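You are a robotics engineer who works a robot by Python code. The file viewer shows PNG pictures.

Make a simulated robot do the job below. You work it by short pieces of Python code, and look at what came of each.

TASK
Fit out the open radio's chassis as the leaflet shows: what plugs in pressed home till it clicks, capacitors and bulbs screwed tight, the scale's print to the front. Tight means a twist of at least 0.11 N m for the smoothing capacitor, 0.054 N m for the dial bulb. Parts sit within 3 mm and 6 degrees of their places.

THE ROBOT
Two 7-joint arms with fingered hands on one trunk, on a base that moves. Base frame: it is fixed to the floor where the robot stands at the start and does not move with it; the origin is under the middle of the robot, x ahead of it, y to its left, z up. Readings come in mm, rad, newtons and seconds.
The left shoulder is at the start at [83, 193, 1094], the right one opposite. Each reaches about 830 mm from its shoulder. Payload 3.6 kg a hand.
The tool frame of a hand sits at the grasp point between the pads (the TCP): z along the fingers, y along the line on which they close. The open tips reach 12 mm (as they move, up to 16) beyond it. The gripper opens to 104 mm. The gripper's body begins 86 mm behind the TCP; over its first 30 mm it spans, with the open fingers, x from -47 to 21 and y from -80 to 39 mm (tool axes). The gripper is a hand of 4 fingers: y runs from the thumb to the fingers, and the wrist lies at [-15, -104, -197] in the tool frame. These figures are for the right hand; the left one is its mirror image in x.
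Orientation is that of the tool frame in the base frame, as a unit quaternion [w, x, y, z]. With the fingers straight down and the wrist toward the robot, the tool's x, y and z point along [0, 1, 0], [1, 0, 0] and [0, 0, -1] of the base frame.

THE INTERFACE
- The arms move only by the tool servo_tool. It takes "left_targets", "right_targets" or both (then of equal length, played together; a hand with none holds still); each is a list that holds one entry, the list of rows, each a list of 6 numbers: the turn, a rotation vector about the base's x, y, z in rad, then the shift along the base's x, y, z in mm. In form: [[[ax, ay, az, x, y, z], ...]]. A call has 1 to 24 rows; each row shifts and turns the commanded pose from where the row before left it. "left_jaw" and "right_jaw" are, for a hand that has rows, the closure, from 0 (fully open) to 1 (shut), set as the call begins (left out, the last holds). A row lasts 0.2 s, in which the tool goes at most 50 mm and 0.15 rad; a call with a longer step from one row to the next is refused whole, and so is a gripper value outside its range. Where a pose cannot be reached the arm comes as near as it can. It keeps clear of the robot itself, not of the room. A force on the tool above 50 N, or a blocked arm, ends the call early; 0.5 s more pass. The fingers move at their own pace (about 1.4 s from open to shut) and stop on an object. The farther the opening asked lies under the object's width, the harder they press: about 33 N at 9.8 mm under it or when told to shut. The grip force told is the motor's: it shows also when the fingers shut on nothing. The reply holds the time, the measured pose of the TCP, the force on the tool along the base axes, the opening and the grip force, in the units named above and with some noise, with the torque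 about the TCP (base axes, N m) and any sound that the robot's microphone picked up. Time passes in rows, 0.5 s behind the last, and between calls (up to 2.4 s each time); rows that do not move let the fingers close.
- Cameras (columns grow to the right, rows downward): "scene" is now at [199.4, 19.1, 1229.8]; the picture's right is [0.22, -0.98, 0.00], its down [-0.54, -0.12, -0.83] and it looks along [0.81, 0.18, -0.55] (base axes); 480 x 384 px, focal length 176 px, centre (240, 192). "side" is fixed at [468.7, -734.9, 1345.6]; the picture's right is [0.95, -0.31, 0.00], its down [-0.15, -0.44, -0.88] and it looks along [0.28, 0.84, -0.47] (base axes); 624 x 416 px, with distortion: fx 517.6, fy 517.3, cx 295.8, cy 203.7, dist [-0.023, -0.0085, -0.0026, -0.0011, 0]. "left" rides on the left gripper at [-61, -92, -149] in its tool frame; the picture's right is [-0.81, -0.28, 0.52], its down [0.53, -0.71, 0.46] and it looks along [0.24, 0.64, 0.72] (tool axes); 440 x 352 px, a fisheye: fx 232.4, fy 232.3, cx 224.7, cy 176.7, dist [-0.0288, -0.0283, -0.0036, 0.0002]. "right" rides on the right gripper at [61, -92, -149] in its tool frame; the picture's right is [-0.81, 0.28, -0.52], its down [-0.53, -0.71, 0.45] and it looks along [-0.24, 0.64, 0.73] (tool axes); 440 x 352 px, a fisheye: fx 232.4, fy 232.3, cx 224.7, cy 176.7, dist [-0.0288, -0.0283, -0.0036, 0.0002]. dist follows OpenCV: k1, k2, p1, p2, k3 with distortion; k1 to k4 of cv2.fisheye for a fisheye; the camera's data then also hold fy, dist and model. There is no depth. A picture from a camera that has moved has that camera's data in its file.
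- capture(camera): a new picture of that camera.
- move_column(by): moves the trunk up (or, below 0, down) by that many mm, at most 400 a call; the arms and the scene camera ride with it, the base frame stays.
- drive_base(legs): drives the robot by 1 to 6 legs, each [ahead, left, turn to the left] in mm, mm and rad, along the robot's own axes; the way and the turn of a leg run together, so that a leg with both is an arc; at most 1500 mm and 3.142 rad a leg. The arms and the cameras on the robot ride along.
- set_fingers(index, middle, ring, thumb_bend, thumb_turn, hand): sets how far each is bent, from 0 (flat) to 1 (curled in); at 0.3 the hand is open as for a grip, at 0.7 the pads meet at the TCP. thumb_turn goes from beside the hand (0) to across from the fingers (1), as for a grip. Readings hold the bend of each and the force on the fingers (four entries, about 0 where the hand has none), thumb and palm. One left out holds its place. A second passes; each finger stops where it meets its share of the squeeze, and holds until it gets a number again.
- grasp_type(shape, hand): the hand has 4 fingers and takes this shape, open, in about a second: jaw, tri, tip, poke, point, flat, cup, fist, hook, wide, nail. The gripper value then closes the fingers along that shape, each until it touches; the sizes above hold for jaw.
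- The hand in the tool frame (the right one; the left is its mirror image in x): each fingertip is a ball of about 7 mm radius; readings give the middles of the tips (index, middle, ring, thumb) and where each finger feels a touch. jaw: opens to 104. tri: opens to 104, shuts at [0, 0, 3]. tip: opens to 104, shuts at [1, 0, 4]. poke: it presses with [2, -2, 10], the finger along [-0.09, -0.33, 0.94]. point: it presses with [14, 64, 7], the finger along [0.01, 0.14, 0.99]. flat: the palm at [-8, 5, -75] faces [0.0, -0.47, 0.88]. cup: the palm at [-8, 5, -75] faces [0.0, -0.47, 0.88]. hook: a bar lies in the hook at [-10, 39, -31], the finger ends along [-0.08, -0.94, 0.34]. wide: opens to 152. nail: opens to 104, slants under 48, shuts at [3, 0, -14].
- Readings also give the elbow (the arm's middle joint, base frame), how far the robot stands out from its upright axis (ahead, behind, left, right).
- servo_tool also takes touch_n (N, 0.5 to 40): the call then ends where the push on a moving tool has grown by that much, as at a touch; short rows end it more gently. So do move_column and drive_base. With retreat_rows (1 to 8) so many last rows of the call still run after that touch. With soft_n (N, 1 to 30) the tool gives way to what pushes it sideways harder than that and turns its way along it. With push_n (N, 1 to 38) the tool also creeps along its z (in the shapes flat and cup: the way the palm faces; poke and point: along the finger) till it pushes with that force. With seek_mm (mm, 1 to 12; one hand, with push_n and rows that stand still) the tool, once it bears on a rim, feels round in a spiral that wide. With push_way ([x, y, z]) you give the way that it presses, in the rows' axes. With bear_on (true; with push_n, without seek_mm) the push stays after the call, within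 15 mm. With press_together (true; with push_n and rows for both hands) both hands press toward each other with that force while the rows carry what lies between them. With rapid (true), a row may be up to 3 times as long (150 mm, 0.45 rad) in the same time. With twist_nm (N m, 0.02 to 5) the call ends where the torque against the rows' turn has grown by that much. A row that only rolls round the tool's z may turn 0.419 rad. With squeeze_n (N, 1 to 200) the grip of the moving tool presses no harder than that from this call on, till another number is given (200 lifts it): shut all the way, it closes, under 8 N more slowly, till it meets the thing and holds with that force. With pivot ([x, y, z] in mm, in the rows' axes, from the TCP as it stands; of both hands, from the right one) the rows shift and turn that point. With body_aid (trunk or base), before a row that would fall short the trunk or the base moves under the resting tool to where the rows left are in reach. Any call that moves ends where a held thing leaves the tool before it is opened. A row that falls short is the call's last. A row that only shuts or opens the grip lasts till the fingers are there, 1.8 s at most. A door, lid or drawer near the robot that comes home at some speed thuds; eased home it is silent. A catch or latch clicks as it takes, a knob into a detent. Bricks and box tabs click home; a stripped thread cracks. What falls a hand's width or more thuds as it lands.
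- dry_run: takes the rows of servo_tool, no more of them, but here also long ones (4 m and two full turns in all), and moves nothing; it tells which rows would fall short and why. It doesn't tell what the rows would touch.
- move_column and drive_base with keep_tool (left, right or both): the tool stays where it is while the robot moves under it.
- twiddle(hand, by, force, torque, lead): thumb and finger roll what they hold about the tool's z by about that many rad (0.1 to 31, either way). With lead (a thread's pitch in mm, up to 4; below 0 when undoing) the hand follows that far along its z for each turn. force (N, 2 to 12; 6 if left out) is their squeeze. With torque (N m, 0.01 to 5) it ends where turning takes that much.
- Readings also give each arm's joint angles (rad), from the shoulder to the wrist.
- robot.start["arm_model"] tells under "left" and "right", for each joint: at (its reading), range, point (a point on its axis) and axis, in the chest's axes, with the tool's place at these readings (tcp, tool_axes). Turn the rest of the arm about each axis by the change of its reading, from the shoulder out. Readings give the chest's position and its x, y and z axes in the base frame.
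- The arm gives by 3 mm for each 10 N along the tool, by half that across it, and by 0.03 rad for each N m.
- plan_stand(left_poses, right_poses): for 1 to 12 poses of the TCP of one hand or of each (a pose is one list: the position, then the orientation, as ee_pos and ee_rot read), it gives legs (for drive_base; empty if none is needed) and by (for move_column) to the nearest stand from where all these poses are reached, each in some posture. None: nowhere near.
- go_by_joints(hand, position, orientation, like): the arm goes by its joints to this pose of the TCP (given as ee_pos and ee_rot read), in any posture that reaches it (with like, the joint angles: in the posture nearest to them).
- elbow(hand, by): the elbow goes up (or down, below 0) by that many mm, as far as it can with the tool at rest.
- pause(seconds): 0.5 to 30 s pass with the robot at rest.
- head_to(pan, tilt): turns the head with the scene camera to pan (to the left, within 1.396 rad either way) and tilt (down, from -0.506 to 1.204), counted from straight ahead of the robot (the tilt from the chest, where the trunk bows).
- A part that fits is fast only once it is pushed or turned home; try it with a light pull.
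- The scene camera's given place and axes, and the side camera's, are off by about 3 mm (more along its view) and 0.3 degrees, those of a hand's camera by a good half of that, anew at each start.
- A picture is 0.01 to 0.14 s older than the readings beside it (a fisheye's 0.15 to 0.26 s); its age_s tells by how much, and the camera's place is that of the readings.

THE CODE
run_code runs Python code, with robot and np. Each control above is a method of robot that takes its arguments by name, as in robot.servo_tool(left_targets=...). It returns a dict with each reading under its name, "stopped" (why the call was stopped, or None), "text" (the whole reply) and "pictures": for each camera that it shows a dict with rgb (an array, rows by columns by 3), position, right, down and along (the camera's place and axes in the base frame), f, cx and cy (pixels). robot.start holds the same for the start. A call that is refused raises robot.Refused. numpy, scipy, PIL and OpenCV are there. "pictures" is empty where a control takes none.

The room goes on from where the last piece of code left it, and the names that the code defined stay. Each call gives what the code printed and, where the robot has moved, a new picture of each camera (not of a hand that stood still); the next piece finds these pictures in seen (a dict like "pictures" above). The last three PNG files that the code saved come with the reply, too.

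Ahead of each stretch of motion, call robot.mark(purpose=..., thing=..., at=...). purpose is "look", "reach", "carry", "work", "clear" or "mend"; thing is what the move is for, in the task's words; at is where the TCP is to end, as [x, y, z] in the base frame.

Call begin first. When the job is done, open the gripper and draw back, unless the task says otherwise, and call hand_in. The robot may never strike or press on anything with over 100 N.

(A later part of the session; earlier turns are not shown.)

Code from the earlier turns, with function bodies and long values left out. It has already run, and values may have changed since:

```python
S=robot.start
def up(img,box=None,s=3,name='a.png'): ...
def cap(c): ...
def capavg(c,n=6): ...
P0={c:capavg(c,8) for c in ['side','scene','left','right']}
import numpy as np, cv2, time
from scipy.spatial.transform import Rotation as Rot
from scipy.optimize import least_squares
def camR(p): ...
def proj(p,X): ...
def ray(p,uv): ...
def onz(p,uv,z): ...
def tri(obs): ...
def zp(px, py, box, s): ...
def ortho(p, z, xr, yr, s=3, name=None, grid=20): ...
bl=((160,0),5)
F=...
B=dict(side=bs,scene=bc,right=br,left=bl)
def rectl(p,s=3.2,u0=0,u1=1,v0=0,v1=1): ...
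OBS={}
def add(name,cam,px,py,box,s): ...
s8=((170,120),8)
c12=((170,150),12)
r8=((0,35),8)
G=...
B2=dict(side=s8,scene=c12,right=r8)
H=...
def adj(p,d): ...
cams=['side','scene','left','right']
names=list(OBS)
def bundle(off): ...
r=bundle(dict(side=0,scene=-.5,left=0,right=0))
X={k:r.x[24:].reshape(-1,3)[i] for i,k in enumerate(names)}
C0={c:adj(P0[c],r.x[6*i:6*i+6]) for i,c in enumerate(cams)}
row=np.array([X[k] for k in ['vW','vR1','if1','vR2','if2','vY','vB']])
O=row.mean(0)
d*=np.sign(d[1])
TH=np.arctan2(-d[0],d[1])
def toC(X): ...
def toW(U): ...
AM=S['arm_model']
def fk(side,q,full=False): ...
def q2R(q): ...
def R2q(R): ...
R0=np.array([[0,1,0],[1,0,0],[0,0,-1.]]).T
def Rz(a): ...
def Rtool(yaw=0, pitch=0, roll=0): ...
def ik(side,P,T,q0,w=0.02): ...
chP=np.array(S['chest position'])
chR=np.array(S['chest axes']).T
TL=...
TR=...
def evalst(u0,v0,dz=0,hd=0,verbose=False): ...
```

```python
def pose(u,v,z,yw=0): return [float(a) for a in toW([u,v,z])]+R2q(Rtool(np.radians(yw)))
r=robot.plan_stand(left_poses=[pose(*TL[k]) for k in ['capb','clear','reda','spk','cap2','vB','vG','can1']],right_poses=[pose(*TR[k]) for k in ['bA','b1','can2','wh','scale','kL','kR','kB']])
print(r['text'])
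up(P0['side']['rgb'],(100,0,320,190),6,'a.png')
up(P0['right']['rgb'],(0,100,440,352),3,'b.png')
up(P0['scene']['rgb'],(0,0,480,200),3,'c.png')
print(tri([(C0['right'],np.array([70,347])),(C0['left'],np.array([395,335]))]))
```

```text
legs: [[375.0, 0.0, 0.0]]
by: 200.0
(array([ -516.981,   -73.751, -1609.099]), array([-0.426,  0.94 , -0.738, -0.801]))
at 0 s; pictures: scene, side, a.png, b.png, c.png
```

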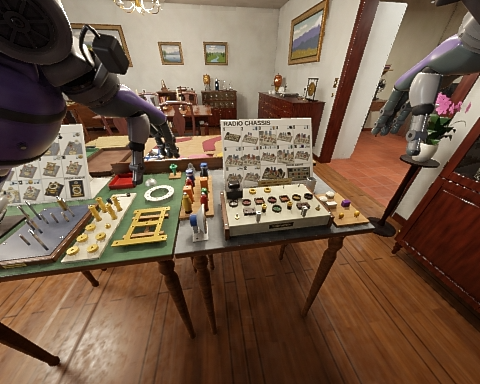

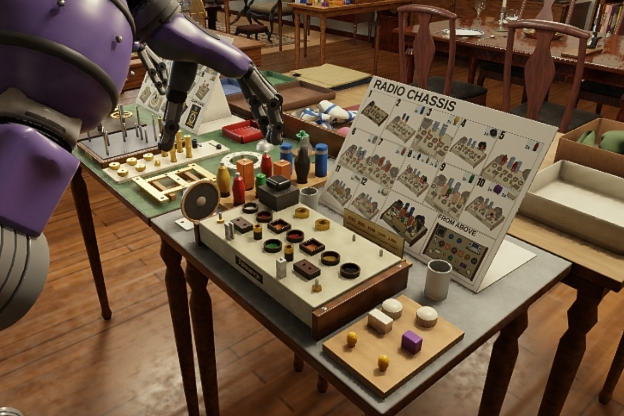

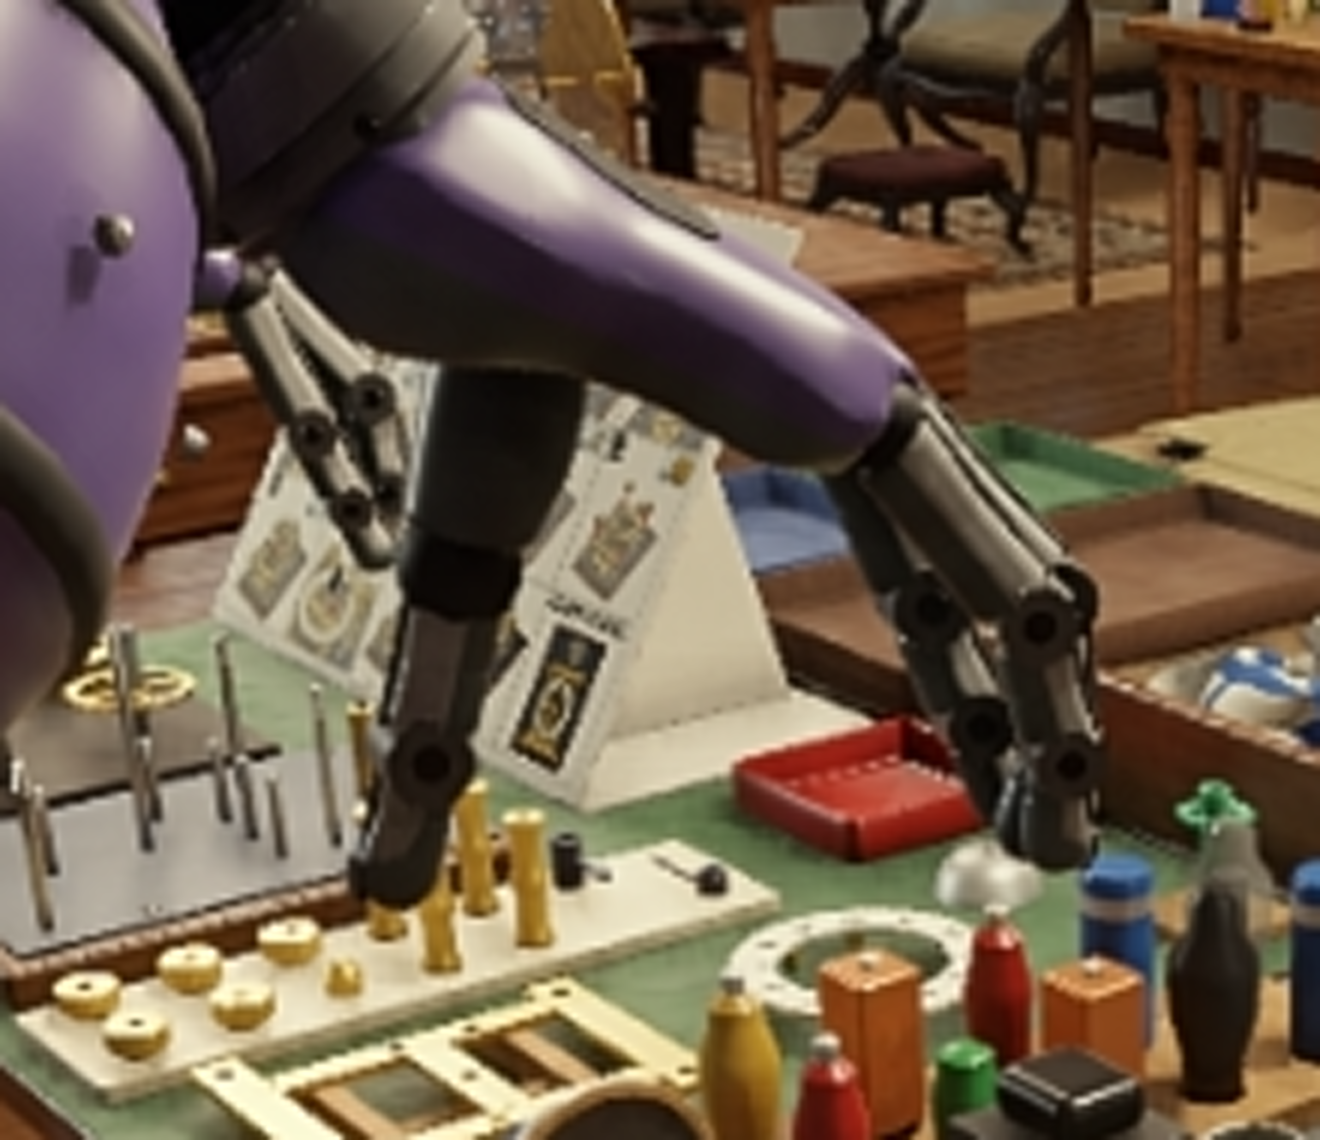

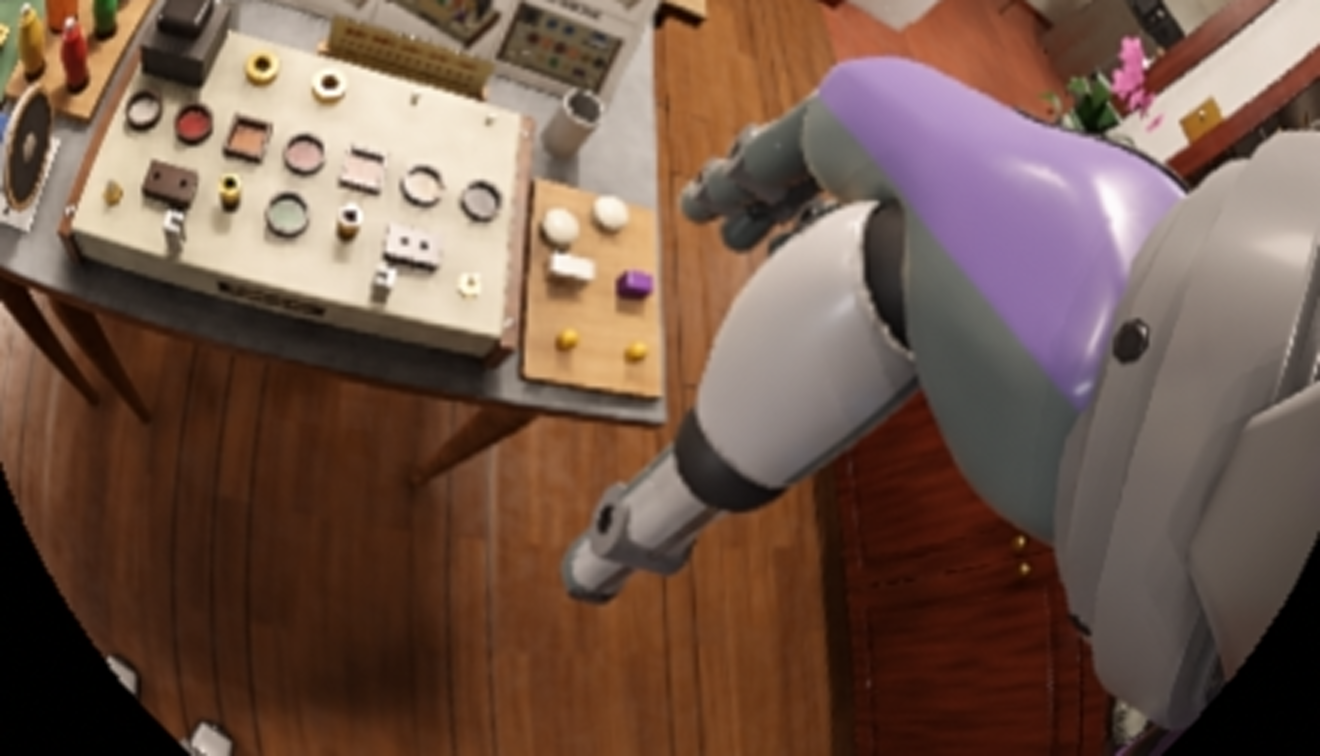

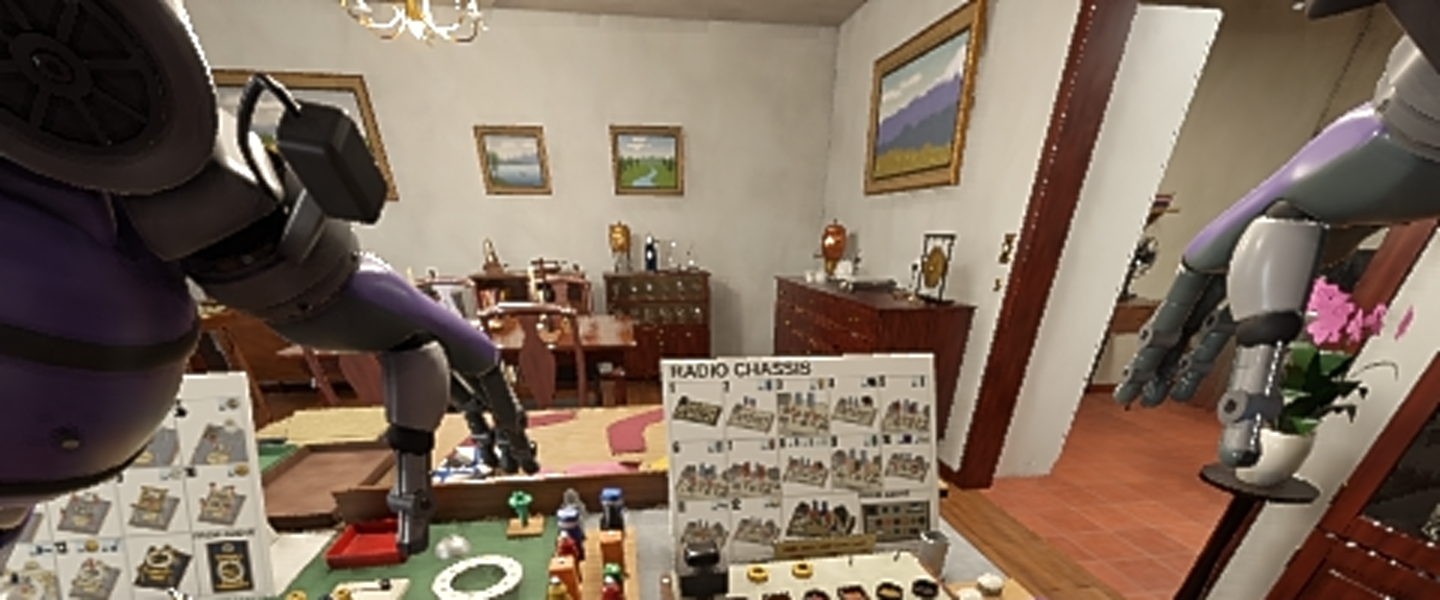

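```python
TL=dict(capb=(282,241,875,0),clear=(282,301,875,0),clearH=(282,301,980,0),redaH=(41,241,1000,0),spk=(-54,255,870,90),spkH=(-54,255,1000,90),vW=(0,138,915,0),vWH=(0,138,1020,0),vB=(0,-138,920,0),vBhi=(0,-138,1030,0),vG=(-50,0,900,0),vGH=(-50,0,1000,0),spkP=(76,-104,920,0))
TR=dict(bA=(-80,-227,825,0),bAH=(-80,-227,930,0),b1=(-50,44,890,0),b2=(-50,-44,890,0),can2=(129,-221,845,0),wh=(-52,92,880,0),scale=(141,-58,850,0),scP=(-90,0,890,0),scPH=(-90,0,1000,0),kL=(-70,136,875,0),kR=(-70,-136,875,0),kRH=(-70,-136,930,0))
for u0,v0 in ((-490,30),(-490,70),(-480,100),(-520,60)):
    for dz in (0,60,120): print(u0,v0,dz,evalst(u0,v0,dz))
```

```text
-490 30 0 capb:0/0.63 clear:0/0.53 clearH:0/0.42 redaH:0/0.42 spk:0/0.09 spkH:0/0.07 vW:0/0.26 vWH:0/0.29 vB:0/0.31 vBhi:0/0.31 vG:0/0.33 vGH:0/0.39 spkP:0/0.39 bA:0/0.02 bAH:2/0.00 b1:0/0.28 b2:0/0.11 can2:0/0.60 wh:0/0.40 scale:0/0.68 scP:0/0.06 scPH:0/0.13 kL:0/0.43 kR:6/0.00 kRH:5/0.00
-490 30 60 capb:0/0.55 clear:0/0.42 clearH:0/0.53 redaH:0/0.41 spk:0/0.05 spkH:0/0.16 vW:0/0.27 vWH:0/0.28 vB:0/0.24 vBhi:0/0.31 vG:0/0.34 vGH:0/0.34 spkP:0/0.38 bA:0/0.11 bAH:3/0.00 b1:0/0.31 b2:0/0.14 can2:0/0.54 wh:0/0.43 scale:0/0.57 scP:0/0.09 scPH:0/0.07 kL:0/0.40 kR:0/0.02 kRH:5/0.00
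-490 30 120 capb:0/0.20 clear:5/0.16 clearH:0/0.52 redaH:0/0.40 spk:0/0.07 spkH:0/0.11 vW:0/0.32 vWH:0/0.26 vB:0/0.31 vBhi:0/0.31 vG:0/0.41 vGH:0/0.33 spkP:0/0.38 bA:0/0.02 bAH:0/0.04 b1:0/0.38 b2:0/0.22 can2:0/0.47 wh:0/0.47 scale:0/0.48 scP:0/0.17 scPH:0/0.06 kL:0/0.39 kR:0/0.11 kRH:0/0.03
-490 70 0 capb:0/0.59 clear:0/0.61 clearH:0/0.52 redaH:0/0.33 spk:0/0.02 spkH:0/0.11 vW:0/0.31 vWH:0/0.37 vB:0/0.18 vBhi:0/0.17 vG:0/0.42 vGH:0/0.40 spkP:0/0.25 bA:0/0.08 bAH:0/0.05 b1:0/0.20 b2:0/0.07 can2:0/0.49 wh:0/0.30 scale:0/0.62 scP:3/0.00 scPH:0/0.06 kL:0/0.36 kR:5/0.00 kRH:3/0.00
-490 70 60 capb:0/0.56 clear:0/0.52 clearH:0/0.61 redaH:0/0.40 spk:0/0.00 spkH:0/0.11 vW:0/0.31 vWH:0/0.33 vB:0/0.18 vBhi:0/0.18 vG:0/0.42 vGH:0/0.44 spkP:0/0.26 bA:0/0.16 bAH:0/0.05 b1:0/0.22 b2:0/0.10 can2:0/0.52 wh:0/0.33 scale:0/0.52 scP:0/0.02 scPH:0/0.00 kL:0/0.40 kR:0/0.02 kRH:4/0.00
-490 70 120 capb:0/0.27 clear:1/0.16 clearH:0/0.60 redaH:0/0.39 spk:0/0.00 spkH:0/0.03 vW:0/0.37 vWH:0/0.30 vB:0/0.17 vBhi:0/0.18 vG:0/0.35 vGH:0/0.39 spkP:0/0.25 bA:0/0.09 bAH:0/0.10 b1:0/0.30 b2:0/0.18 can2:0/0.53 wh:0/0.40 scale:0/0.43 scP:0/0.10 scPH:2/0.00 kL:0/0.47 kR:0/0.12 kRH:0/0.03
-480 100 0 capb:0/0.57 clear:0/0.76 clearH:0/0.70 redaH:0/0.31 spk:9/0.00 spkH:0/0.11 vW:0/0.32 vWH:0/0.40 vB:0/0.07 vBhi:0/0.07 vG:0/0.44 vGH:0/0.39 spkP:0/0.15 bA:0/0.10 bAH:0/0.08 b1:0/0.11 b2:0/0.01 can2:0/0.42 wh:0/0.20 scale:0/0.62 scP:18/0.00 scPH:1/0.00 kL:0/0.25 kR:7/0.00 kRH:6/0.00
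-480 100 60 capb:0/0.54 clear:0/0.70 clearH:0/0.76 redaH:0/0.37 spk:9/0.00 spkH:0/0.05 vW:0/0.32 vWH:0/0.34 vB:0/0.07 vBhi:0/0.08 vG:0/0.44 vGH:0/0.44 spkP:0/0.15 bA:0/0.19 bAH:0/0.07 b1:0/0.14 b2:0/0.04 can2:0/0.51 wh:0/0.23 scale:0/0.50 scP:12/0.00 scPH:14/0.00 kL:0/0.29 kR:0/0.01 kRH:7/0.00
-480 100 120 capb:0/0.48 clear:0/0.53 clearH:0/0.75 redaH:0/0.36 spk:4/0.00 spkH:0/0.00 vW:0/0.38 vWH:0/0.31 vB:0/0.07 vBhi:0/0.07 vG:0/0.38 vGH:0/0.42 spkP:0/0.15 bA:0/0.09 bAH:0/0.12 b1:0/0.21 b2:0/0.13 can2:0/0.49 wh:0/0.31 scale:0/0.43 scP:0/0.03 scPH:18/0.00 kL:0/0.37 kR:0/0.11 kRH:0/0.02
-520 60 0 capb:9/0.16 clear:11/0.16 clearH:14/0.16 redaH:0/0.45 spk:0/0.13 spkH:0/0.11 vW:0/0.39 vWH:0/0.34 vB:0/0.20 vBhi:0/0.19 vG:0/0.35 vGH:0/0.42 spkP:0/0.26 bA:0/0.16 bAH:0/0.13 b1:0/0.32 b2:0/0.19 can2:0/0.45 wh:0/0.42 scale:0/0.67 scP:0/0.10 scPH:0/0.17 kL:0/0.48 kR:0/0.08 kRH:0/0.09
-520 60 60 capb:13/0.16 clear:15/0.16 clearH:11/0.16 redaH:0/0.49 spk:0/0.08 spkH:0/0.20 vW:0/0.42 vWH:0/0.31 vB:0/0.21 vBhi:0/0.20 vG:0/0.36 vGH:0/0.41 spkP:0/0.26 bA:0/0.24 bAH:0/0.13 b1:0/0.34 b2:0/0.22 can2:0/0.47 wh:0/0.45 scale:0/0.57 scP:0/0.13 scPH:0/0.11 kL:0/0.51 kR:0/0.13 kRH:0/0.08
-520 60 120 capb:22/0.16 clear:24/0.16 clearH:12/0.16 redaH:0/0.52 spk:0/0.09 spkH:0/0.14 vW:0/0.47 vWH:0/0.39 vB:0/0.20 vBhi:0/0.20 vG:0/0.39 vGH:0/0.36 spkP:0/0.24 bA:0/0.14 bAH:0/0.18 b1:0/0.38 b2:0/0.28 can2:0/0.51 wh:0/0.43 scale:0/0.48 scP:0/0.21 scPH:0/0.10 kL:0/0.48 kR:0/0.18 kRH:0/0.13
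at 0 s; pictures: none, as the robot has not moved
```

```python
print(onz(C0['scene'],(395,243),0),onz(C0['scene'],(475,305),0))
tgt=toW([-490,30,0])[:2]; th=TH
V=np.array([[np.sin(th),-(1-np.cos(th))],[1-np.cos(th),np.sin(th)]])/th
al=np.linalg.solve(V,tgt); print(tgt,al)
robot.mark(purpose='reach',thing='smoothing capacitor',at=[float(a) for a in toW([-18,273,1084])])
r=robot.drive_base(legs=[[float(al[0]),float(al[1]),float(th)]])
r=robot.head_to(pan=0.0,tilt=0.85)
print(r['text']); LAST=r
```

```text
[ 1506.846 -1092.387     0.   ] [ 1050.896 -1344.017     0.   ]
[ 249.963 -133.456] [ 222.112 -178.604]
clock: 3.7
left_ee_pos: [599.6, 264.2, 1081.6]
left_ee_rot: [0.0, 0.564, 0.826, 0.0]
left_ft_force: [0.0, 0.9, -0.4]
left_moment: [0.0, -0.01, -0.01]
left_width: 103.7
left_grasp_force: 0.0
left_shape: jaw
left_bend: [0.3, 0.3, 0.3, 0.3, 0.97]
left_finger forces: [0.0, 0.1, 0.0, 0.1, 0.0, 0.0]
left_fingertips: [[-6.4, 57.9, 3.2], [11.3, 59.5, 4.8], [27.9, 60.5, -0.3], [0.0, -58.7, 2.2]]
left_joint angles: [1.897, 0.944, -0.531, 2.115, 1.258, -2.011, 0.84]
left_elbow: [350.2, 374.0, 1069.6]
right_ee_pos: [837.9, -95.7, 1136.8]
right_ee_rot: [0.001, 0.564, 0.825, 0.001]
right_ft_force: [0.0, 0.7, 0.3]
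right_moment: [0.03, 0.0, -0.01]
right_width: 103.6
right_grasp_force: 0.0
right_shape: jaw
right_bend: [0.3, 0.3, 0.3, 0.3, 0.97]
right_finger forces: [0.0, 0.0, 0.0, 0.0, 0.1, 0.1]
right_fingertips: [[6.1, 58.4, 3.4], [-10.7, 58.8, 4.4], [-28.2, 59.5, -0.1], [0.2, -58.7, 1.6]]
right_joint angles: [2.253, 0.684, -0.899, 1.686, -1.965, 1.901, -2.347]
right_elbow: [695.1, -360.2, 1140.4]
trunk travel left (down, up): [-325.0, 211.0]
robot x, y, heading: [250.9, -132.9, 0.368]
stands out: [636.0, 279.0, 515.0, 451.0]
chest position: [309.9, -110.4, 1104.6]
chest axes: [[0.7814, 0.3051, -0.5444], [-0.3638, 0.9315, 0.0], [0.5071, 0.198, 0.8388]]
head pan, tilt: [0.0, 0.85]
at 4 s; pictures: scene, right, left, side
```

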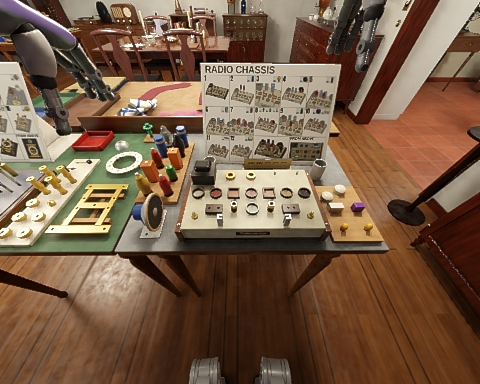

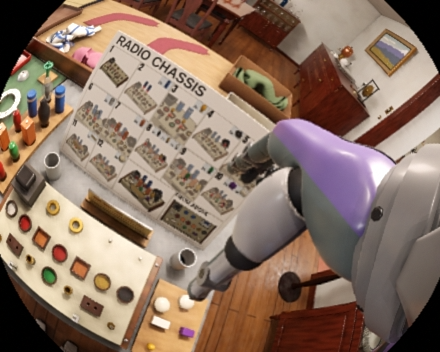

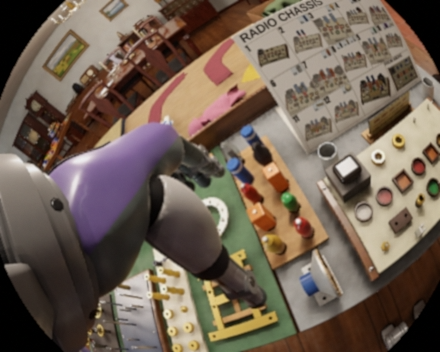

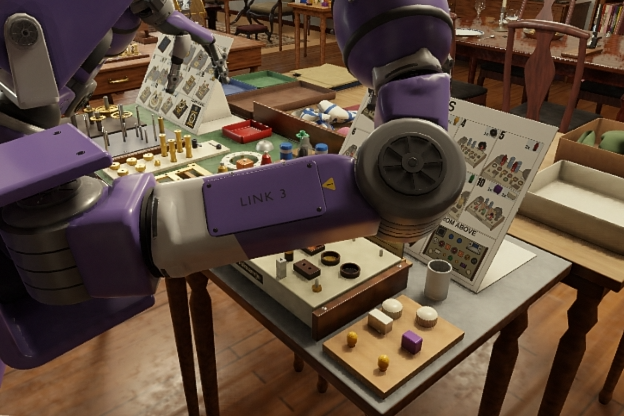

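```python
P1={c:capavg(c,4) for c in ['scene','left','right']}
P1['scene']['cx']-=.5; P1['scene']['cy']-=.5
up(P1['scene']['rgb'],(130,115,390,255),5.5,'a.png')
up(P1['left']['rgb'],(210,100,440,320),6,'b.png')
up(P1['right']['rgb'],(0,20,280,352),4,'c.png')
```

```text
at 4 s; pictures: a.png, b.png, c.png
```

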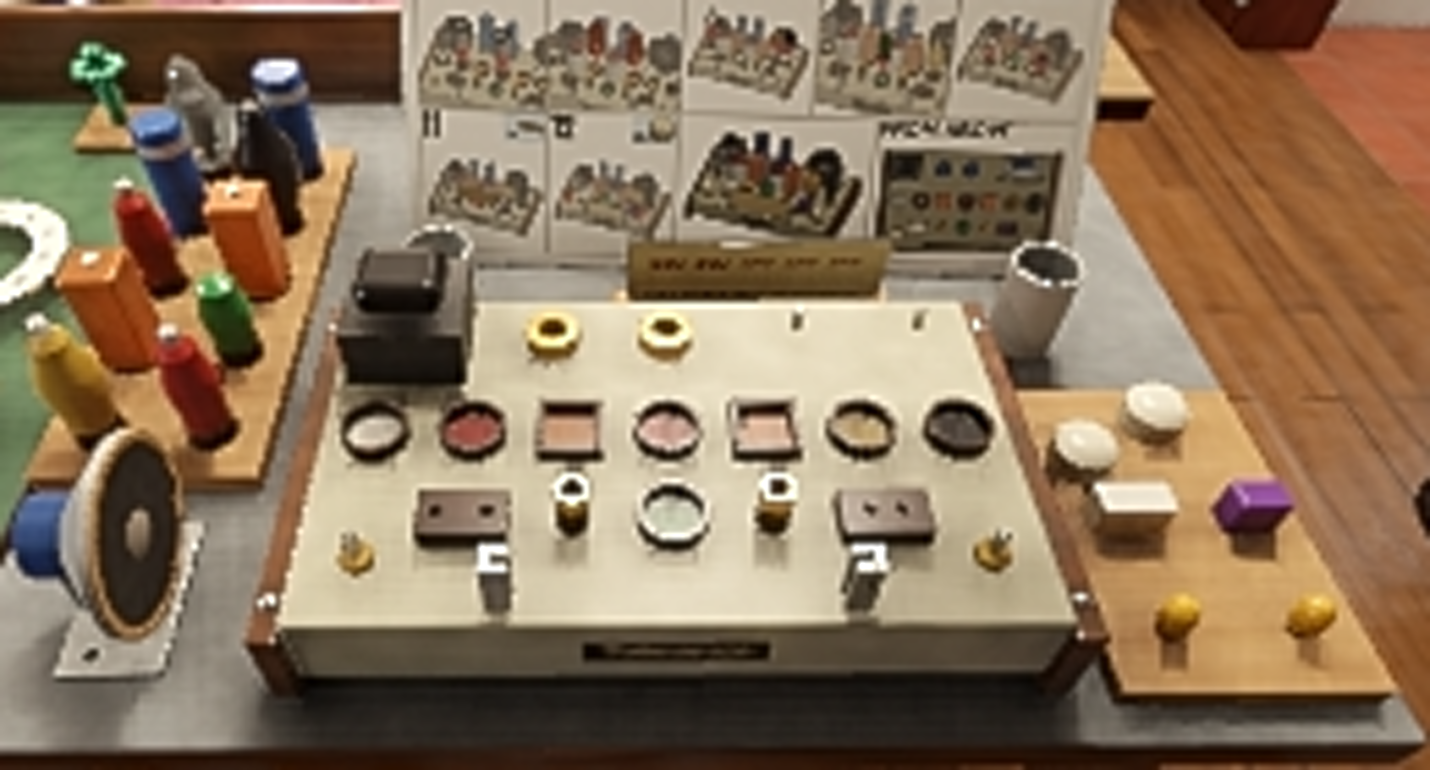

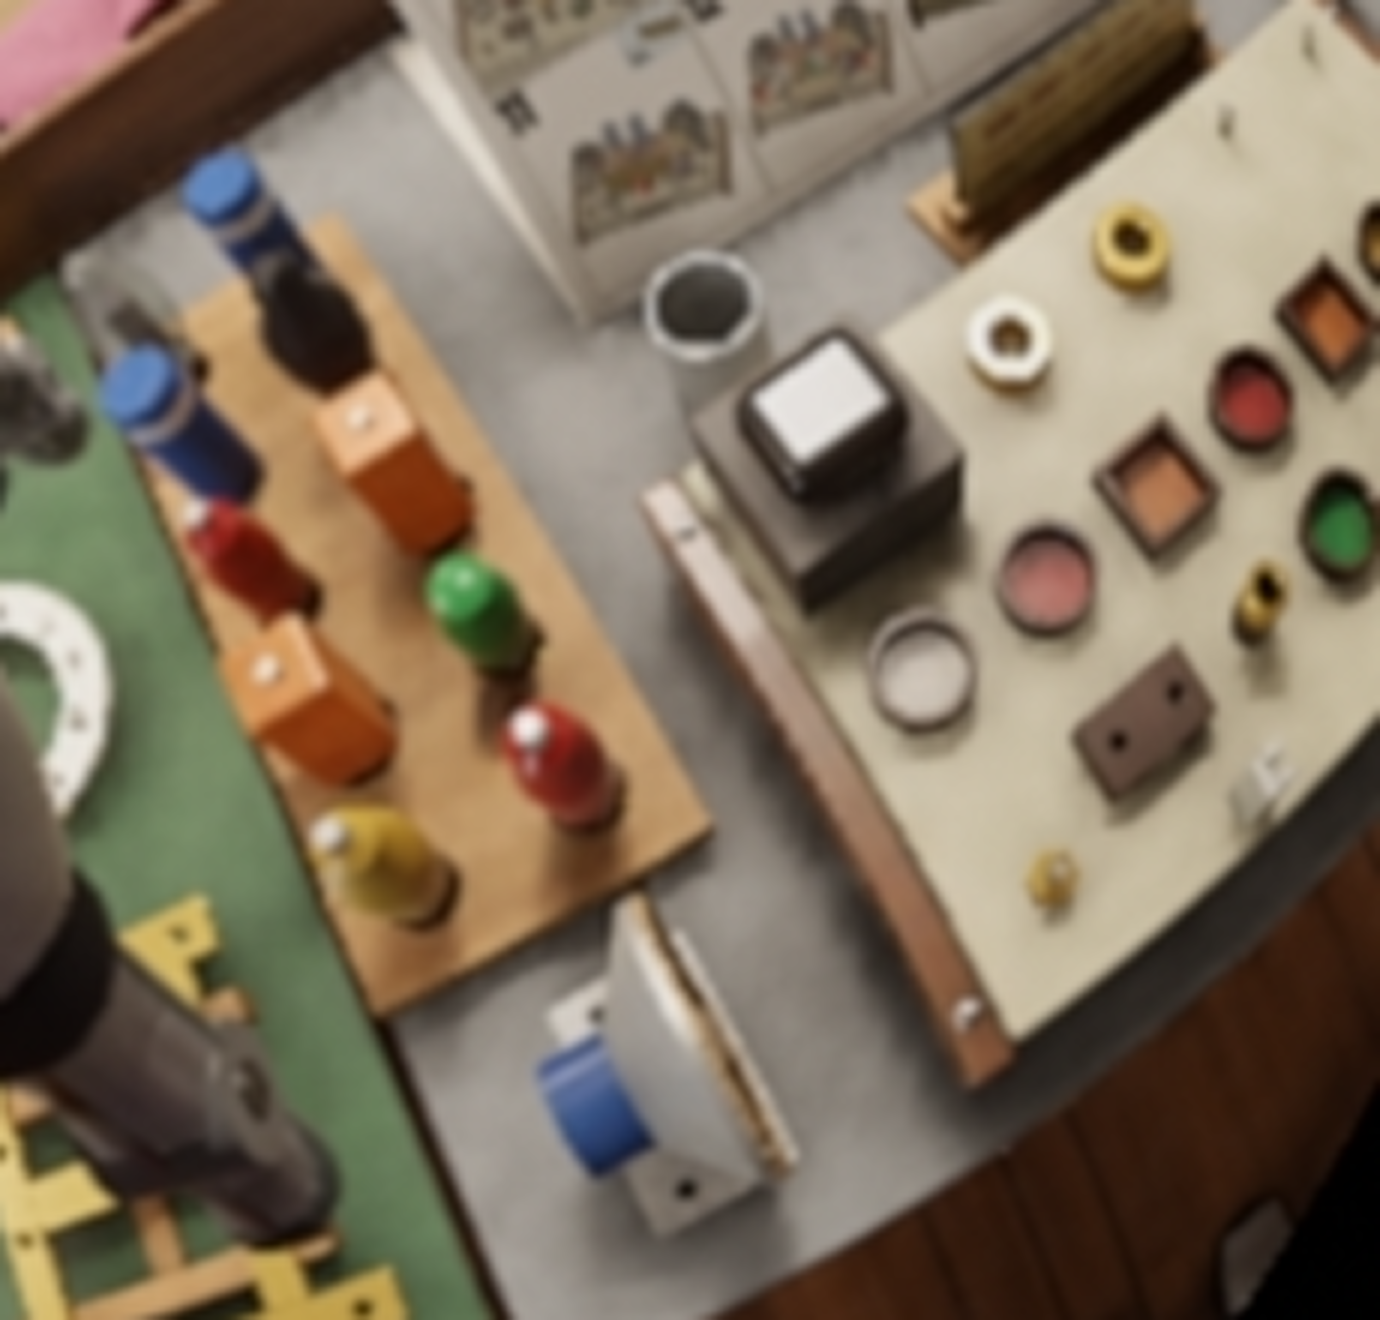

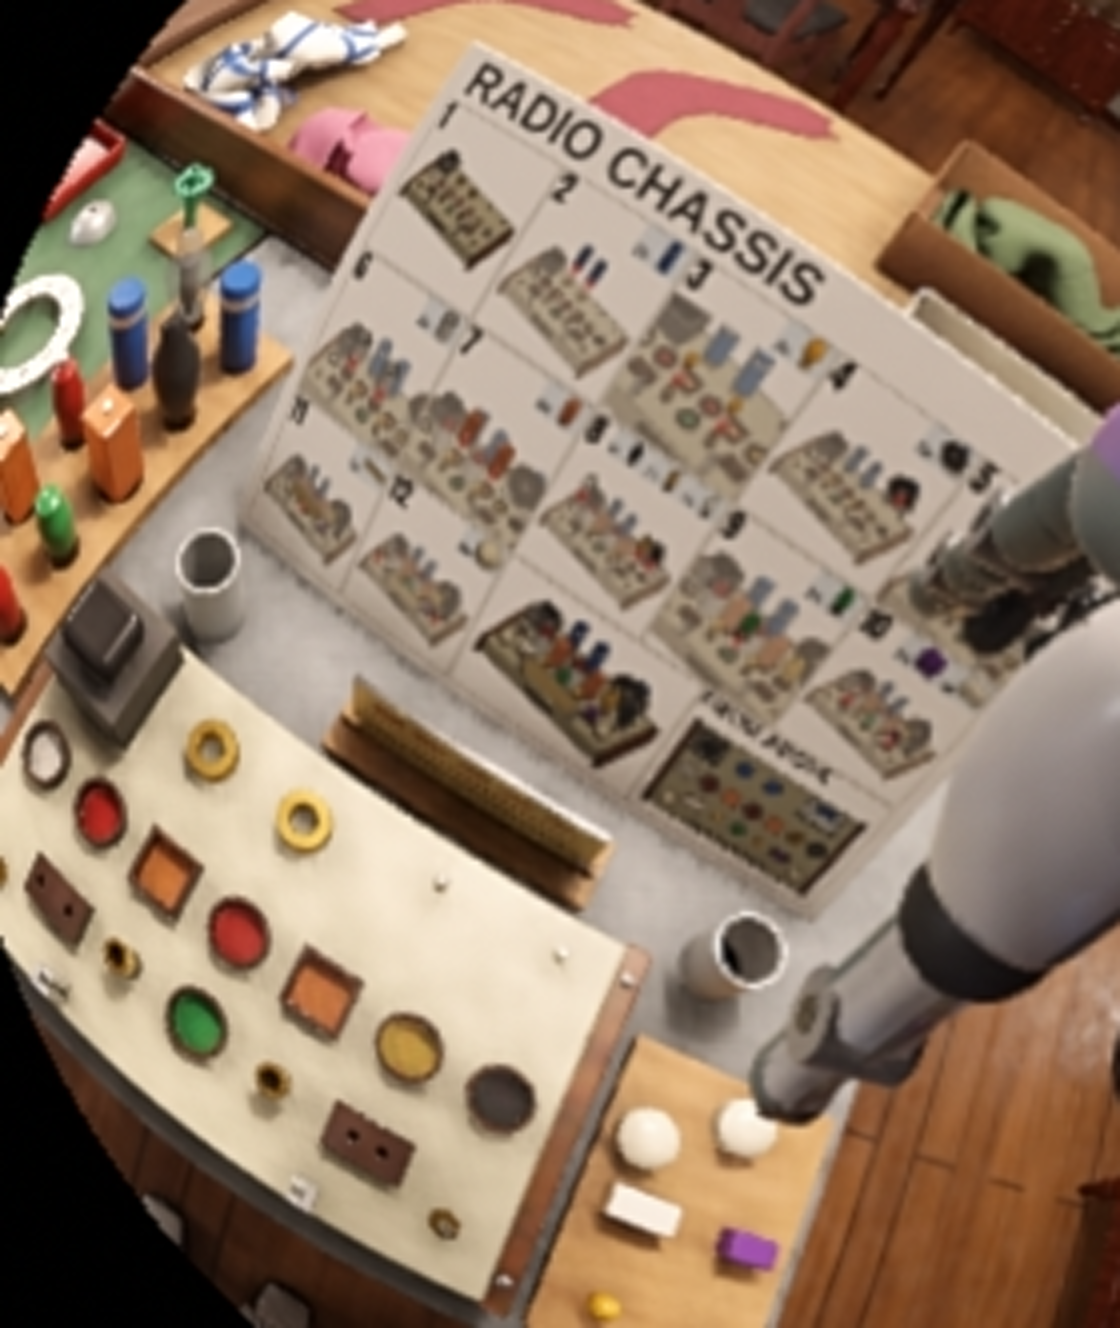

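```python
PIC={c+'0':(c,P0[c]) for c in cams}
for c in P1: PIC[c+'1']=(c,P1[c])
OB={k:[(c+'0',uv) for c,uv in v] for k,v in OBS.items()}
def addm(pid,box,s,d):
    for k,(px,py) in d.items():
        OB[k]=[o for o in OB.get(k,[]) if o[0]!=pid]+[(pid,zp(px,py,box,s))]
addm('scene1',(130,115),5.5,dict(cap1=(552,327),cap2=(666,327),vW=(375,425),vR1=(473,425),if1=(570,425),vR2=(667,424),if2=(764,424),vY=(861,424),vB=(958,424),vG=(672,510),b1=(571,487),b2=(778,487),sFL=(266,600),sFR=(1082,598),sBR=(979,324),
 pY=(36,322),pRa=(168,332),pOa=(89,258),pOb=(233,188),pRb=(124,186),pG=(219,285),pCa=(155,120),pCb=(277,69),pW=(179,63),spkC=(140,533),spkH=(92,654),h1=(436,510),h2=(487,510),h3=(870,508),h4=(901,508),can2=(1047,265),kA=(1086,442),kB=(1156,404),pWh=(1134,497),pPu=(1257,495),bA=(1178,615),bB=(1313,613),scL=(627,241),scR=(892,241),trFR=(1393,692),chFL=(279,626),chFR=(1075,625),gdL=(493,560),gdR=(868,558)))
addm('left1',(210,100),6,dict(cap1=(1008,337),cap2=(1132,237),vW=(922,668),vR1=(1046,576),if1=(1157,484),vR2=(1252,395),if2=(1328,317),b1=(1268,583),sFL=(967,1012),sBL=(686,533),pY=(331,835),pRa=(527,728),pOa=(266,668),pOb=(361,419),pRb=(197,513),pG=(458,585),pCa=(142,380),pCb=(219,183),can1=(702,303),spkH=(686,1188),spkH2=(598,1015),h1=(1117,740),h2=(1176,692),chFL=(1017,1038),scL=(951,125),trT=(822,395),gdL=(1275,768),tlFR=(712,830),tlFL=(380,1015)))
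addm('scene1',(130,115),5.5,dict(tlFR=(263,478),sBL=(335,326)))
addm('right1',(0,20),4,dict(cap1=(210,747),cap2=(303,821),vW=(44,752),vR1=(98,812),if1=(164,873),vR2=(237,933),if2=(321,993),vY=(408,1048),vB=(501,1100),vG=(195,1021),b1=(115,954),b2=(269,1080),sFR=(505,1281),sBR=(628,977),pin1=(439,881),pin2=(560,954),pOb=(106,405),pCa=(126,291),pCb=(241,275),pG=(51,497),can1=(207,558),can2=(752,950),kA=(648,1139),pWh=(643,1212),pPu=(751,1251),bA=(603,1307),h1=(41,881),h2=(68,910),h3=(353,1135),h4=(381,1152),scL=(358,677),scR=(611,842),shR=(441,1224),gdR=(301,1193)))
SIG={'side':(2,.2),'scene':(2,.2),'left':(1.2,.12),'right':(1.2,.12)}
def adjc(p,d):
    # correction in the camera's own frame
    R=camR(p); q=dict(p); q['position']=p['position']+R.T@d[:3]
    q['right'],q['down'],q['along']=Rot.from_rotvec(d[3:6]).as_matrix()@R; return q
CAL={c:np.zeros(6) for c in cams}
EXTRA=[]
def bundle2(verbose=True):
    global CAL,X,PC
    nm=[k for k in OB if len(OB[k])>=2]; pids=list(PIC); n=len(pids)
    X0=np.array([tri([(adjc(PIC[p][1],CAL[PIC[p][0]]),uv) for p,uv in OB[k]])[0] for k in nm])
    by={p:([],[]) for p in pids}
    for i,k in enumerate(nm):
        for p,uv in OB[k]: by[p][0].append(i); by[p][1].append(uv)
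    def cams_(x): return {p:adjc(adjc(PIC[p][1],x[6*cams.index(PIC[p][0]):][:6]),x[24+6*j:30+6*j]) for j,p in enumerate(pids)}
    def res(x):
        C=cams_(x); XX=x[24+6*n:].reshape(-1,3); r=[]
        for p in pids:
            if by[p][0]: r.append(((proj(C[p],XX[by[p][0]])-np.array(by[p][1]))/0.35).ravel())
        for i,c in enumerate(cams): r+= [x[6*i:6*i+3]/SIG[c][0],x[6*i+3:6*i+6]/np.radians(SIG[c][1])]
        for j in range(n): r+=[x[24+6*j:27+6*j]/0.3,x[27+6*j:30+6*j]/0.001]
        D=dict(zip(nm,XX))
        for f in EXTRA: r.append(f(D))
        return np.concatenate(r)
    r=least_squares(res,np.r_[np.concatenate([CAL[c] for c in cams]),np.zeros(6*n),X0.ravel()],loss='soft_l1',x_scale='jac')
    CAL={c:r.x[6*i:6*i+6] for i,c in enumerate(cams)}; PC=cams_(r.x)
    X={k:r.x[24+6*n:].reshape(-1,3)[i] for i,k in enumerate(nm)}
    print('cost',r.cost)
    for c in cams: print(c,(CAL[c]*[1,1,1,57.3,57.3,57.3]).round(2))
    for j,p in enumerate(pids): print('  ',p,(r.x[24+6*j:30+6*j]*[1,1,1,57.3,57.3,57.3]).round(2))
    if verbose:
        for k in nm: print(k,toC(X[k]).round(1),len(OB[k]),max(np.abs(proj(PC[p],X[k])[0]-uv).max() for p,uv in OB[k]).round(1))
def level(D):
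    z=np.array([D[k][2] for k in ['vW','vR1','if1','vR2','if2','vY','vB','vG']]); return (z-z.mean())/0.3
EXTRA=[level]
bundle2()
```

```text
cost 140.39359874815278
side [ 0.09 -0.07  1.91  0.1  -0.    0.07]
scene [-0.96  2.1  -2.55  0.11 -0.03  0.12]
left [ 1.43 -2.13  4.19  0.02  0.13 -0.11]
right [ 0.54  0.5  -1.94  0.06  0.06  0.09]
   side0 [ 0.   -0.    0.03  0.01 -0.    0.01]
   scene0 [ 0.02 -0.04  0.03 -0.01 -0.01 -0.  ]
   left0 [ 0.16  0.13  0.12  0.09  0.   -0.02]
   right0 [-0.01  0.02 -0.14  0.02  0.02 -0.02]
   scene1 [-0.04  0.07 -0.06  0.02  0.01  0.01]
   left1 [-0.09 -0.24 -0.04 -0.07  0.02 -0.  ]
   right1 [ 0.04  0.01  0.07 -0.   -0.01  0.05]
cap1 [ 61.4  57.  865.5] 7 0.6
cap2 [ 61.2  -1.7 865.8] 7 0.6
vW [ -3.1 138.3 863.4] 7 0.4
vR1 [ -3.4  92.4 863.3] 7 0.3
if1 [ -3.2  46.2 863.3] 7 0.4
vR2 [ -3.    0.4 863.5] 7 0.4
if2 [ -2.8 -45.4 863.4] 7 0.4
vY [ -2.4 -91.4 863.5] 6 0.2
vB [  -2.2 -137.4  863.5] 6 0.3
vG [-52.9   0.3 863.4] 6 0.4
b1 [-52.6  44.1 880.5] 7 0.5
b2 [-52.6 -43.4 881.1] 6 0.4
sFL [-90.9 172.  850.3] 5 0.5
sFR [ -88.3 -172.1  849.4] 5 0.7
sBR [  82.7 -170.8  849.7] 4 0.7
pin1 [ 73.7 -70.5 866.7] 4 0.6
pin2 [  74.  -134.9  866.1] 4 0.4
pY [ 35.9 299.2 892.7] 6 0.8
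pRa [ 36.7 239.9 887.5] 6 0.6
pOa [ 96.6 299.7 882.9] 5 0.3
pOb [155.8 239.5 884.4] 7 0.5
pRb [156.2 299.5 886.9] 5 0.5
pG [ 97.6 239.4 865.9] 7 0.8
pCa [215.7 298.6 890.2] 6 0.7
pCb [276.3 239.9 890. ] 7 0.5
pB [219.2 240.3 900.9] 2 1.0
pW [278.2 301.3 893.7] 4 0.4
can1 [139.  125.9 857.2] 5 0.6
spkC [-57.4 234.9 853.7] 3 0.2
spkH [-90.4 264.6 803.9] 6 0.6
shL [-73.4 135.5 875.3] 2 0.8
h1 [-55.1 102.8 867.8] 6 0.5
h2 [-55.2  80.9 868.3] 6 0.2
can2 [ 124.8 -220.   856.3] 6 0.6
kA [  14.8 -215.4  831.1] 6 0.4
kB [  42.4 -261.8  829.9] 5 0.3
pWh [ -23.  -225.1  835.1] 6 0.8
pPu [ -22.5 -284.5  836.5] 6 1.0
bA [ -82.9 -225.7  828.7] 6 0.8
bB [ -82.3 -285.8  828.5] 5 0.4
h3 [-54.1 -85.2 868.1] 4 0.2
h4 [-53.9 -99.  867.8] 4 0.2
scL [136.7  16.8 861.9] 7 1.2
scR [ 137.9 -132.9  860.3] 6 1.1
trFR [-112.5 -315.6  812.3] 5 0.8
trFL [-113.2 -196.5  812. ] 4 1.1
chFR [-102.6 -163.9  854.2] 4 0.4
chFL [-104.5  162.8  853. ] 6 0.6
gdL [-92.9  73.3 886.7] 6 0.6
gdR [-92.1 -74.1 886.4] 6 0.3
shR [ -71.6 -134.7  872.5] 4 1.0
trT [ 59.6 127.3 907.6] 5 0.9
sBL [ 76.3 173.1 853.5] 2 0.1
tlFR [  6.9 209.7 808.3] 2 0.7
at 4 s; pictures: none, as the robot has not moved
```

```python
for s in ['left','right']:
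    for rd,p in ((S,P0[s]),(S,S['pictures'][s]),(LAST,P1[s])):
        R=q2R(rd[s+'_ee_rot']); print(s,R.T@(p['position']-np.array(rd[s+'_ee_pos'])),(camR(p)@R).ravel())
print(LAST['pictures'].keys())
r=robot.capture(camera='left'); print(r.keys())
print([cap('left')['position'] for i in range(4)])
print(open('now.json').read()[:1500])
```

```text
left [ -60.669  -92.686 -150.5  ] [-0.81  -0.277  0.517  0.534 -0.712  0.456  0.242  0.646  0.724]
left [ -60.669  -92.686 -150.5  ] [-0.81  -0.277  0.517  0.534 -0.712  0.456  0.242  0.646  0.724]
left [ -61.748  -91.991 -151.1  ] [-0.811 -0.274  0.518  0.532 -0.714  0.455  0.245  0.644  0.725]
right [  62.812  -92.588 -149.942] [-0.809  0.275 -0.52  -0.534 -0.714  0.454 -0.247  0.645  0.724]
right [  62.812  -92.588 -149.942] [-0.809  0.275 -0.52  -0.534 -0.714  0.454 -0.247  0.645  0.724]
right [  62.069  -93.    -148.592] [-0.81   0.276 -0.517 -0.533 -0.713  0.455 -0.244  0.644  0.725]
dict_keys([])
dict_keys(['stopped', 'text', 'taken', 'pictures'])
[array([ 536.4,  173.2, 1232.7]), array([ 536.4,  173.2, 1232.7]), array([ 536.4,  173.2, 1232.7]), array([ 536.4,  173.2, 1232.7])]
{"scene": "pics/039_scene", "right": "pics/039_right", "left": "pics/039_left", "side": "pics/039_side"}
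at 4 s; pictures: none, as the robot has not moved
```

```python
lib2=r'''
LOG=[]
def rd(r,h):
    return np.array(r[h+'_ee_pos'],float), q2R(r[h+'_ee_rot'])
def show(r,hs=('left','right')):
    global LAST
    LAST=r; LOG.append(r)
    t=r['text'].split('\n')
    skip=('left_','right_','trunk','robot x','stands','chest','head','clock')
    ex=[l for l in t if not l.startswith(skip)]
    print('t',r.get('clock'),'stopped:',r['stopped'],' | '.join(ex))
    for h in hs:
        P,R=rd(r,h); e=np.degrees(Rot.from_matrix(Rz(-TH)@R@R0.T).as_rotvec())
        Rc=Rz(-TH)
        print(' ',h[0],'uvz',toC(P).round(1),'rot',e.round(1),'F',(Rc@r[h+'_ft_force']).round(1),'M',(Rc@r[h+'_moment']).round(3),'w',r[h+'_width'],'g',r[h+'_grasp_force'],'ff',r[h+'_finger forces'])
    return r
def tips(h,r=None):
    r=r or LAST; print('  tips',r[h+'_fingertips'],'bend',r[h+'_bend'],'q',r[h+'_joint angles'],'elbow',toC(r[h+'_elbow']).round())
def path_rows(P,R,wps,vmax=45,wmax=0.13,n=None,ease=True,rad=25):
    # wps: list of (pos world, R or None); corners rounded; returns rows
    pts=[P]+[np.array(w[0],float) for w in wps]; Rs=[R]
    for w in wps: Rs.append(w[1] if w[1] is not None else Rs[-1])
    # dense polyline with cost parameter
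    D=[];Q=[]
    for i in range(len(pts)-1):
        rv=Rot.from_matrix(Rs[i+1]@Rs[i].T).as_rotvec()
        L=max(np.linalg.norm(pts[i+1]-pts[i]),np.linalg.norm(rv)*vmax/wmax); m=max(2,int(L))
        for t in np.arange(m)/m: D.append(pts[i]+t*(pts[i+1]-pts[i])); Q.append(Rot.from_rotvec(rv*t).as_matrix()@Rs[i])
    D.append(pts[-1]); Q.append(Rs[-1]); D=np.array(D); N=len(D)
    if rad and len(wps)>1:
        D2=D.copy()
        for i in range(N):
            k=min(int(rad),i,N-1-i); D2[i]=D[i-k:i+k+1].mean(0)
        D=D2
    if n is None: n=max(1,int(np.ceil(N/vmax+(1.5 if ease and N>8 else 0))))
    w=np.ones(n)
    if ease and n>=3: w[0]=0.5; w[-1]=0.35
    if ease and n>=6: w[-2]=0.75
    s=np.r_[0,np.cumsum(w)]/w.sum()*(N-1)
    rows=[]; pp,RR=P,R
    for x in s[1:]:
        i=min(int(x),N-2); f=x-i; p=D[i]*(1-f)+D[i+1]*f; q=Q[int(round(x))]
        rows.append([float(a) for a in np.r_[Rot.from_matrix(q@RR.T).as_rotvec(),p-pp]]); pp,RR=p,q
    return rows
CMD={}
def cur(h): return CMD[h] if h in CMD else rd(LAST,h)
def W(u,v,z,R=None): return (toW([u,v,z]),R)
def go(left=None,right=None,lj=None,rj=None,vmax=45,n=None,dry=False,rad=25,hold=0,ease=True,quiet=False,**kw):
    D={'left':left,'right':right}; D={h:(w if isinstance(w,list) else [w]) for h,w in D.items() if w is not None}
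    rows={h:path_rows(*cur(h),w,vmax=vmax,n=n,rad=rad,ease=ease) for h,w in D.items()}
    m=max(len(x) for x in rows.values())
    rows={h:path_rows(*cur(h),w,vmax=vmax,n=m,rad=rad,ease=ease)+[[0.]*6]*hold for h,w in D.items()}
    a={h+'_targets':[x] for h,x in rows.items()}
    if dry:
        r=robot.dry_run(**a); print(m,'rows;',r['text']); return r
    if lj is not None: a['left_jaw']=float(lj)
    if rj is not None: a['right_jaw']=float(rj)
    r=robot.servo_tool(**a,**kw)
    for h,w in D.items():
        if r['stopped'] or any(k in kw for k in ('push_n','soft_n','seek_mm')): CMD.pop(h,None)
        else:
            Rl=[x[1] for x in w if x[1] is not None]
            CMD[h]=(np.array(w[-1][0],float),Rl[-1] if Rl else cur(h)[1])
    return show(r,list(D))
def mark(p,t,uvz): robot.mark(purpose=p,thing=t,at=[round(float(a),1) for a in toW(uvz)])
def calp(c,p):
    p=dict(p)
    if c=='scene' and p['cx']==240: p['cx']-=.5; p['cy']-=.5
    return p
def snap(pid,c,n=3):
    p=calp(c,capavg(c,n)); p.pop('all'); PIC[pid]=(c,p); PC[pid]=adjc(p,CAL[c]); return PC[pid]
'''
open('lib2.py','w').write(lib2); exec(lib2)
mark('reach','smoothing capacitor',(216,299,930))
r=show(robot.grasp_type(shape='tip',hand='left')); tips('left')
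```

```text
t 4.6 stopped: None 
  l uvz [ -19.3  272.6 1081.6] rot [0. 0. 0.] F [0.3 0.2 0.2] M [0.02  0.024 0.   ] w 97.9 g 0.1 ff [0.0, 0.1, 0.0, 0.0, 0.0, 0.0]
  r uvz [  71.1 -149.5 1136.8] rot [-0.  -0.2 -0.1] F [-0.1  0.  -0.1] M [-0.017  0.039  0.01 ] w 103.6 g 0.0 ff [0.0, 0.1, 0.0, 0.0, 0.1, 0.1]
  tips [[0.2, 58.3, 2.0], [9.0, -3.1, -45.9], [25.4, -7.3, -53.1], [0.0, -58.7, 2.2]] bend [0.31, 0.92, 0.94, 0.3, 0.97] q [1.897, 0.944, -0.531, 2.115, 1.258, -2.011, 0.84] elbow [-211.  466. 1070.]
at 5 s; pictures: scene, left, side
```

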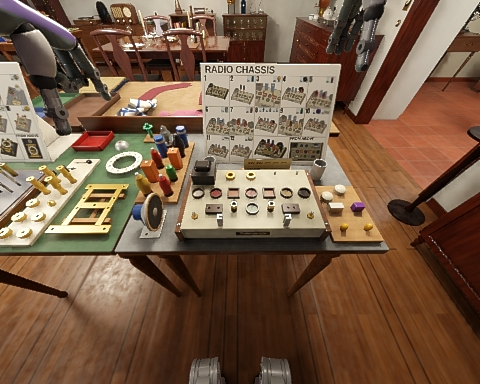

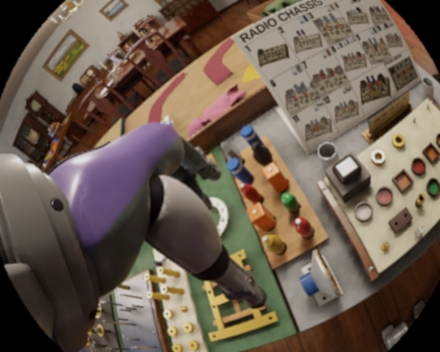

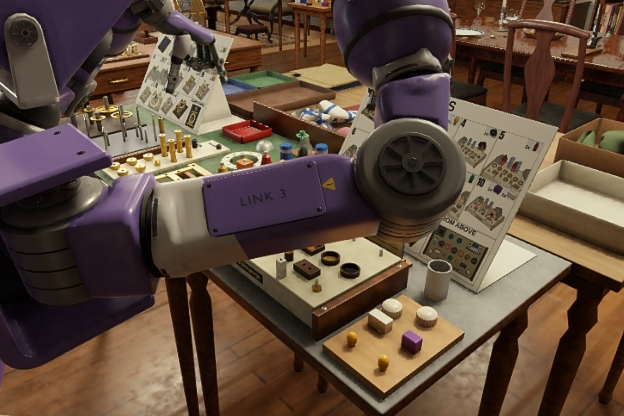

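```python
d2r=np.radians
r=go(left=[W(150,299,985,Rtool(0)),W(215.7,298.6,925)],right=[W(-40,-200,1050,Rtool(d2r(20))),W(-83,-226,950,Rtool(d2r(35)))],dry=True)
```

```text
8 rows; every row is in reach
left fingertips at the last pose, as now bent (base frame): [[864.0, 396.0, 925.0], [803.0, 381.0, 974.0], [794.0, 395.0, 980.0], [753.0, 352.0, 925.0]]
right fingertips at the last pose, as now bent (base frame): [[748.0, -173.0, 947.0], [763.0, -182.0, 946.0], [777.0, -191.0, 950.0], [688.0, -274.0, 948.0]]
at 5 s; pictures: scene, left, side
```

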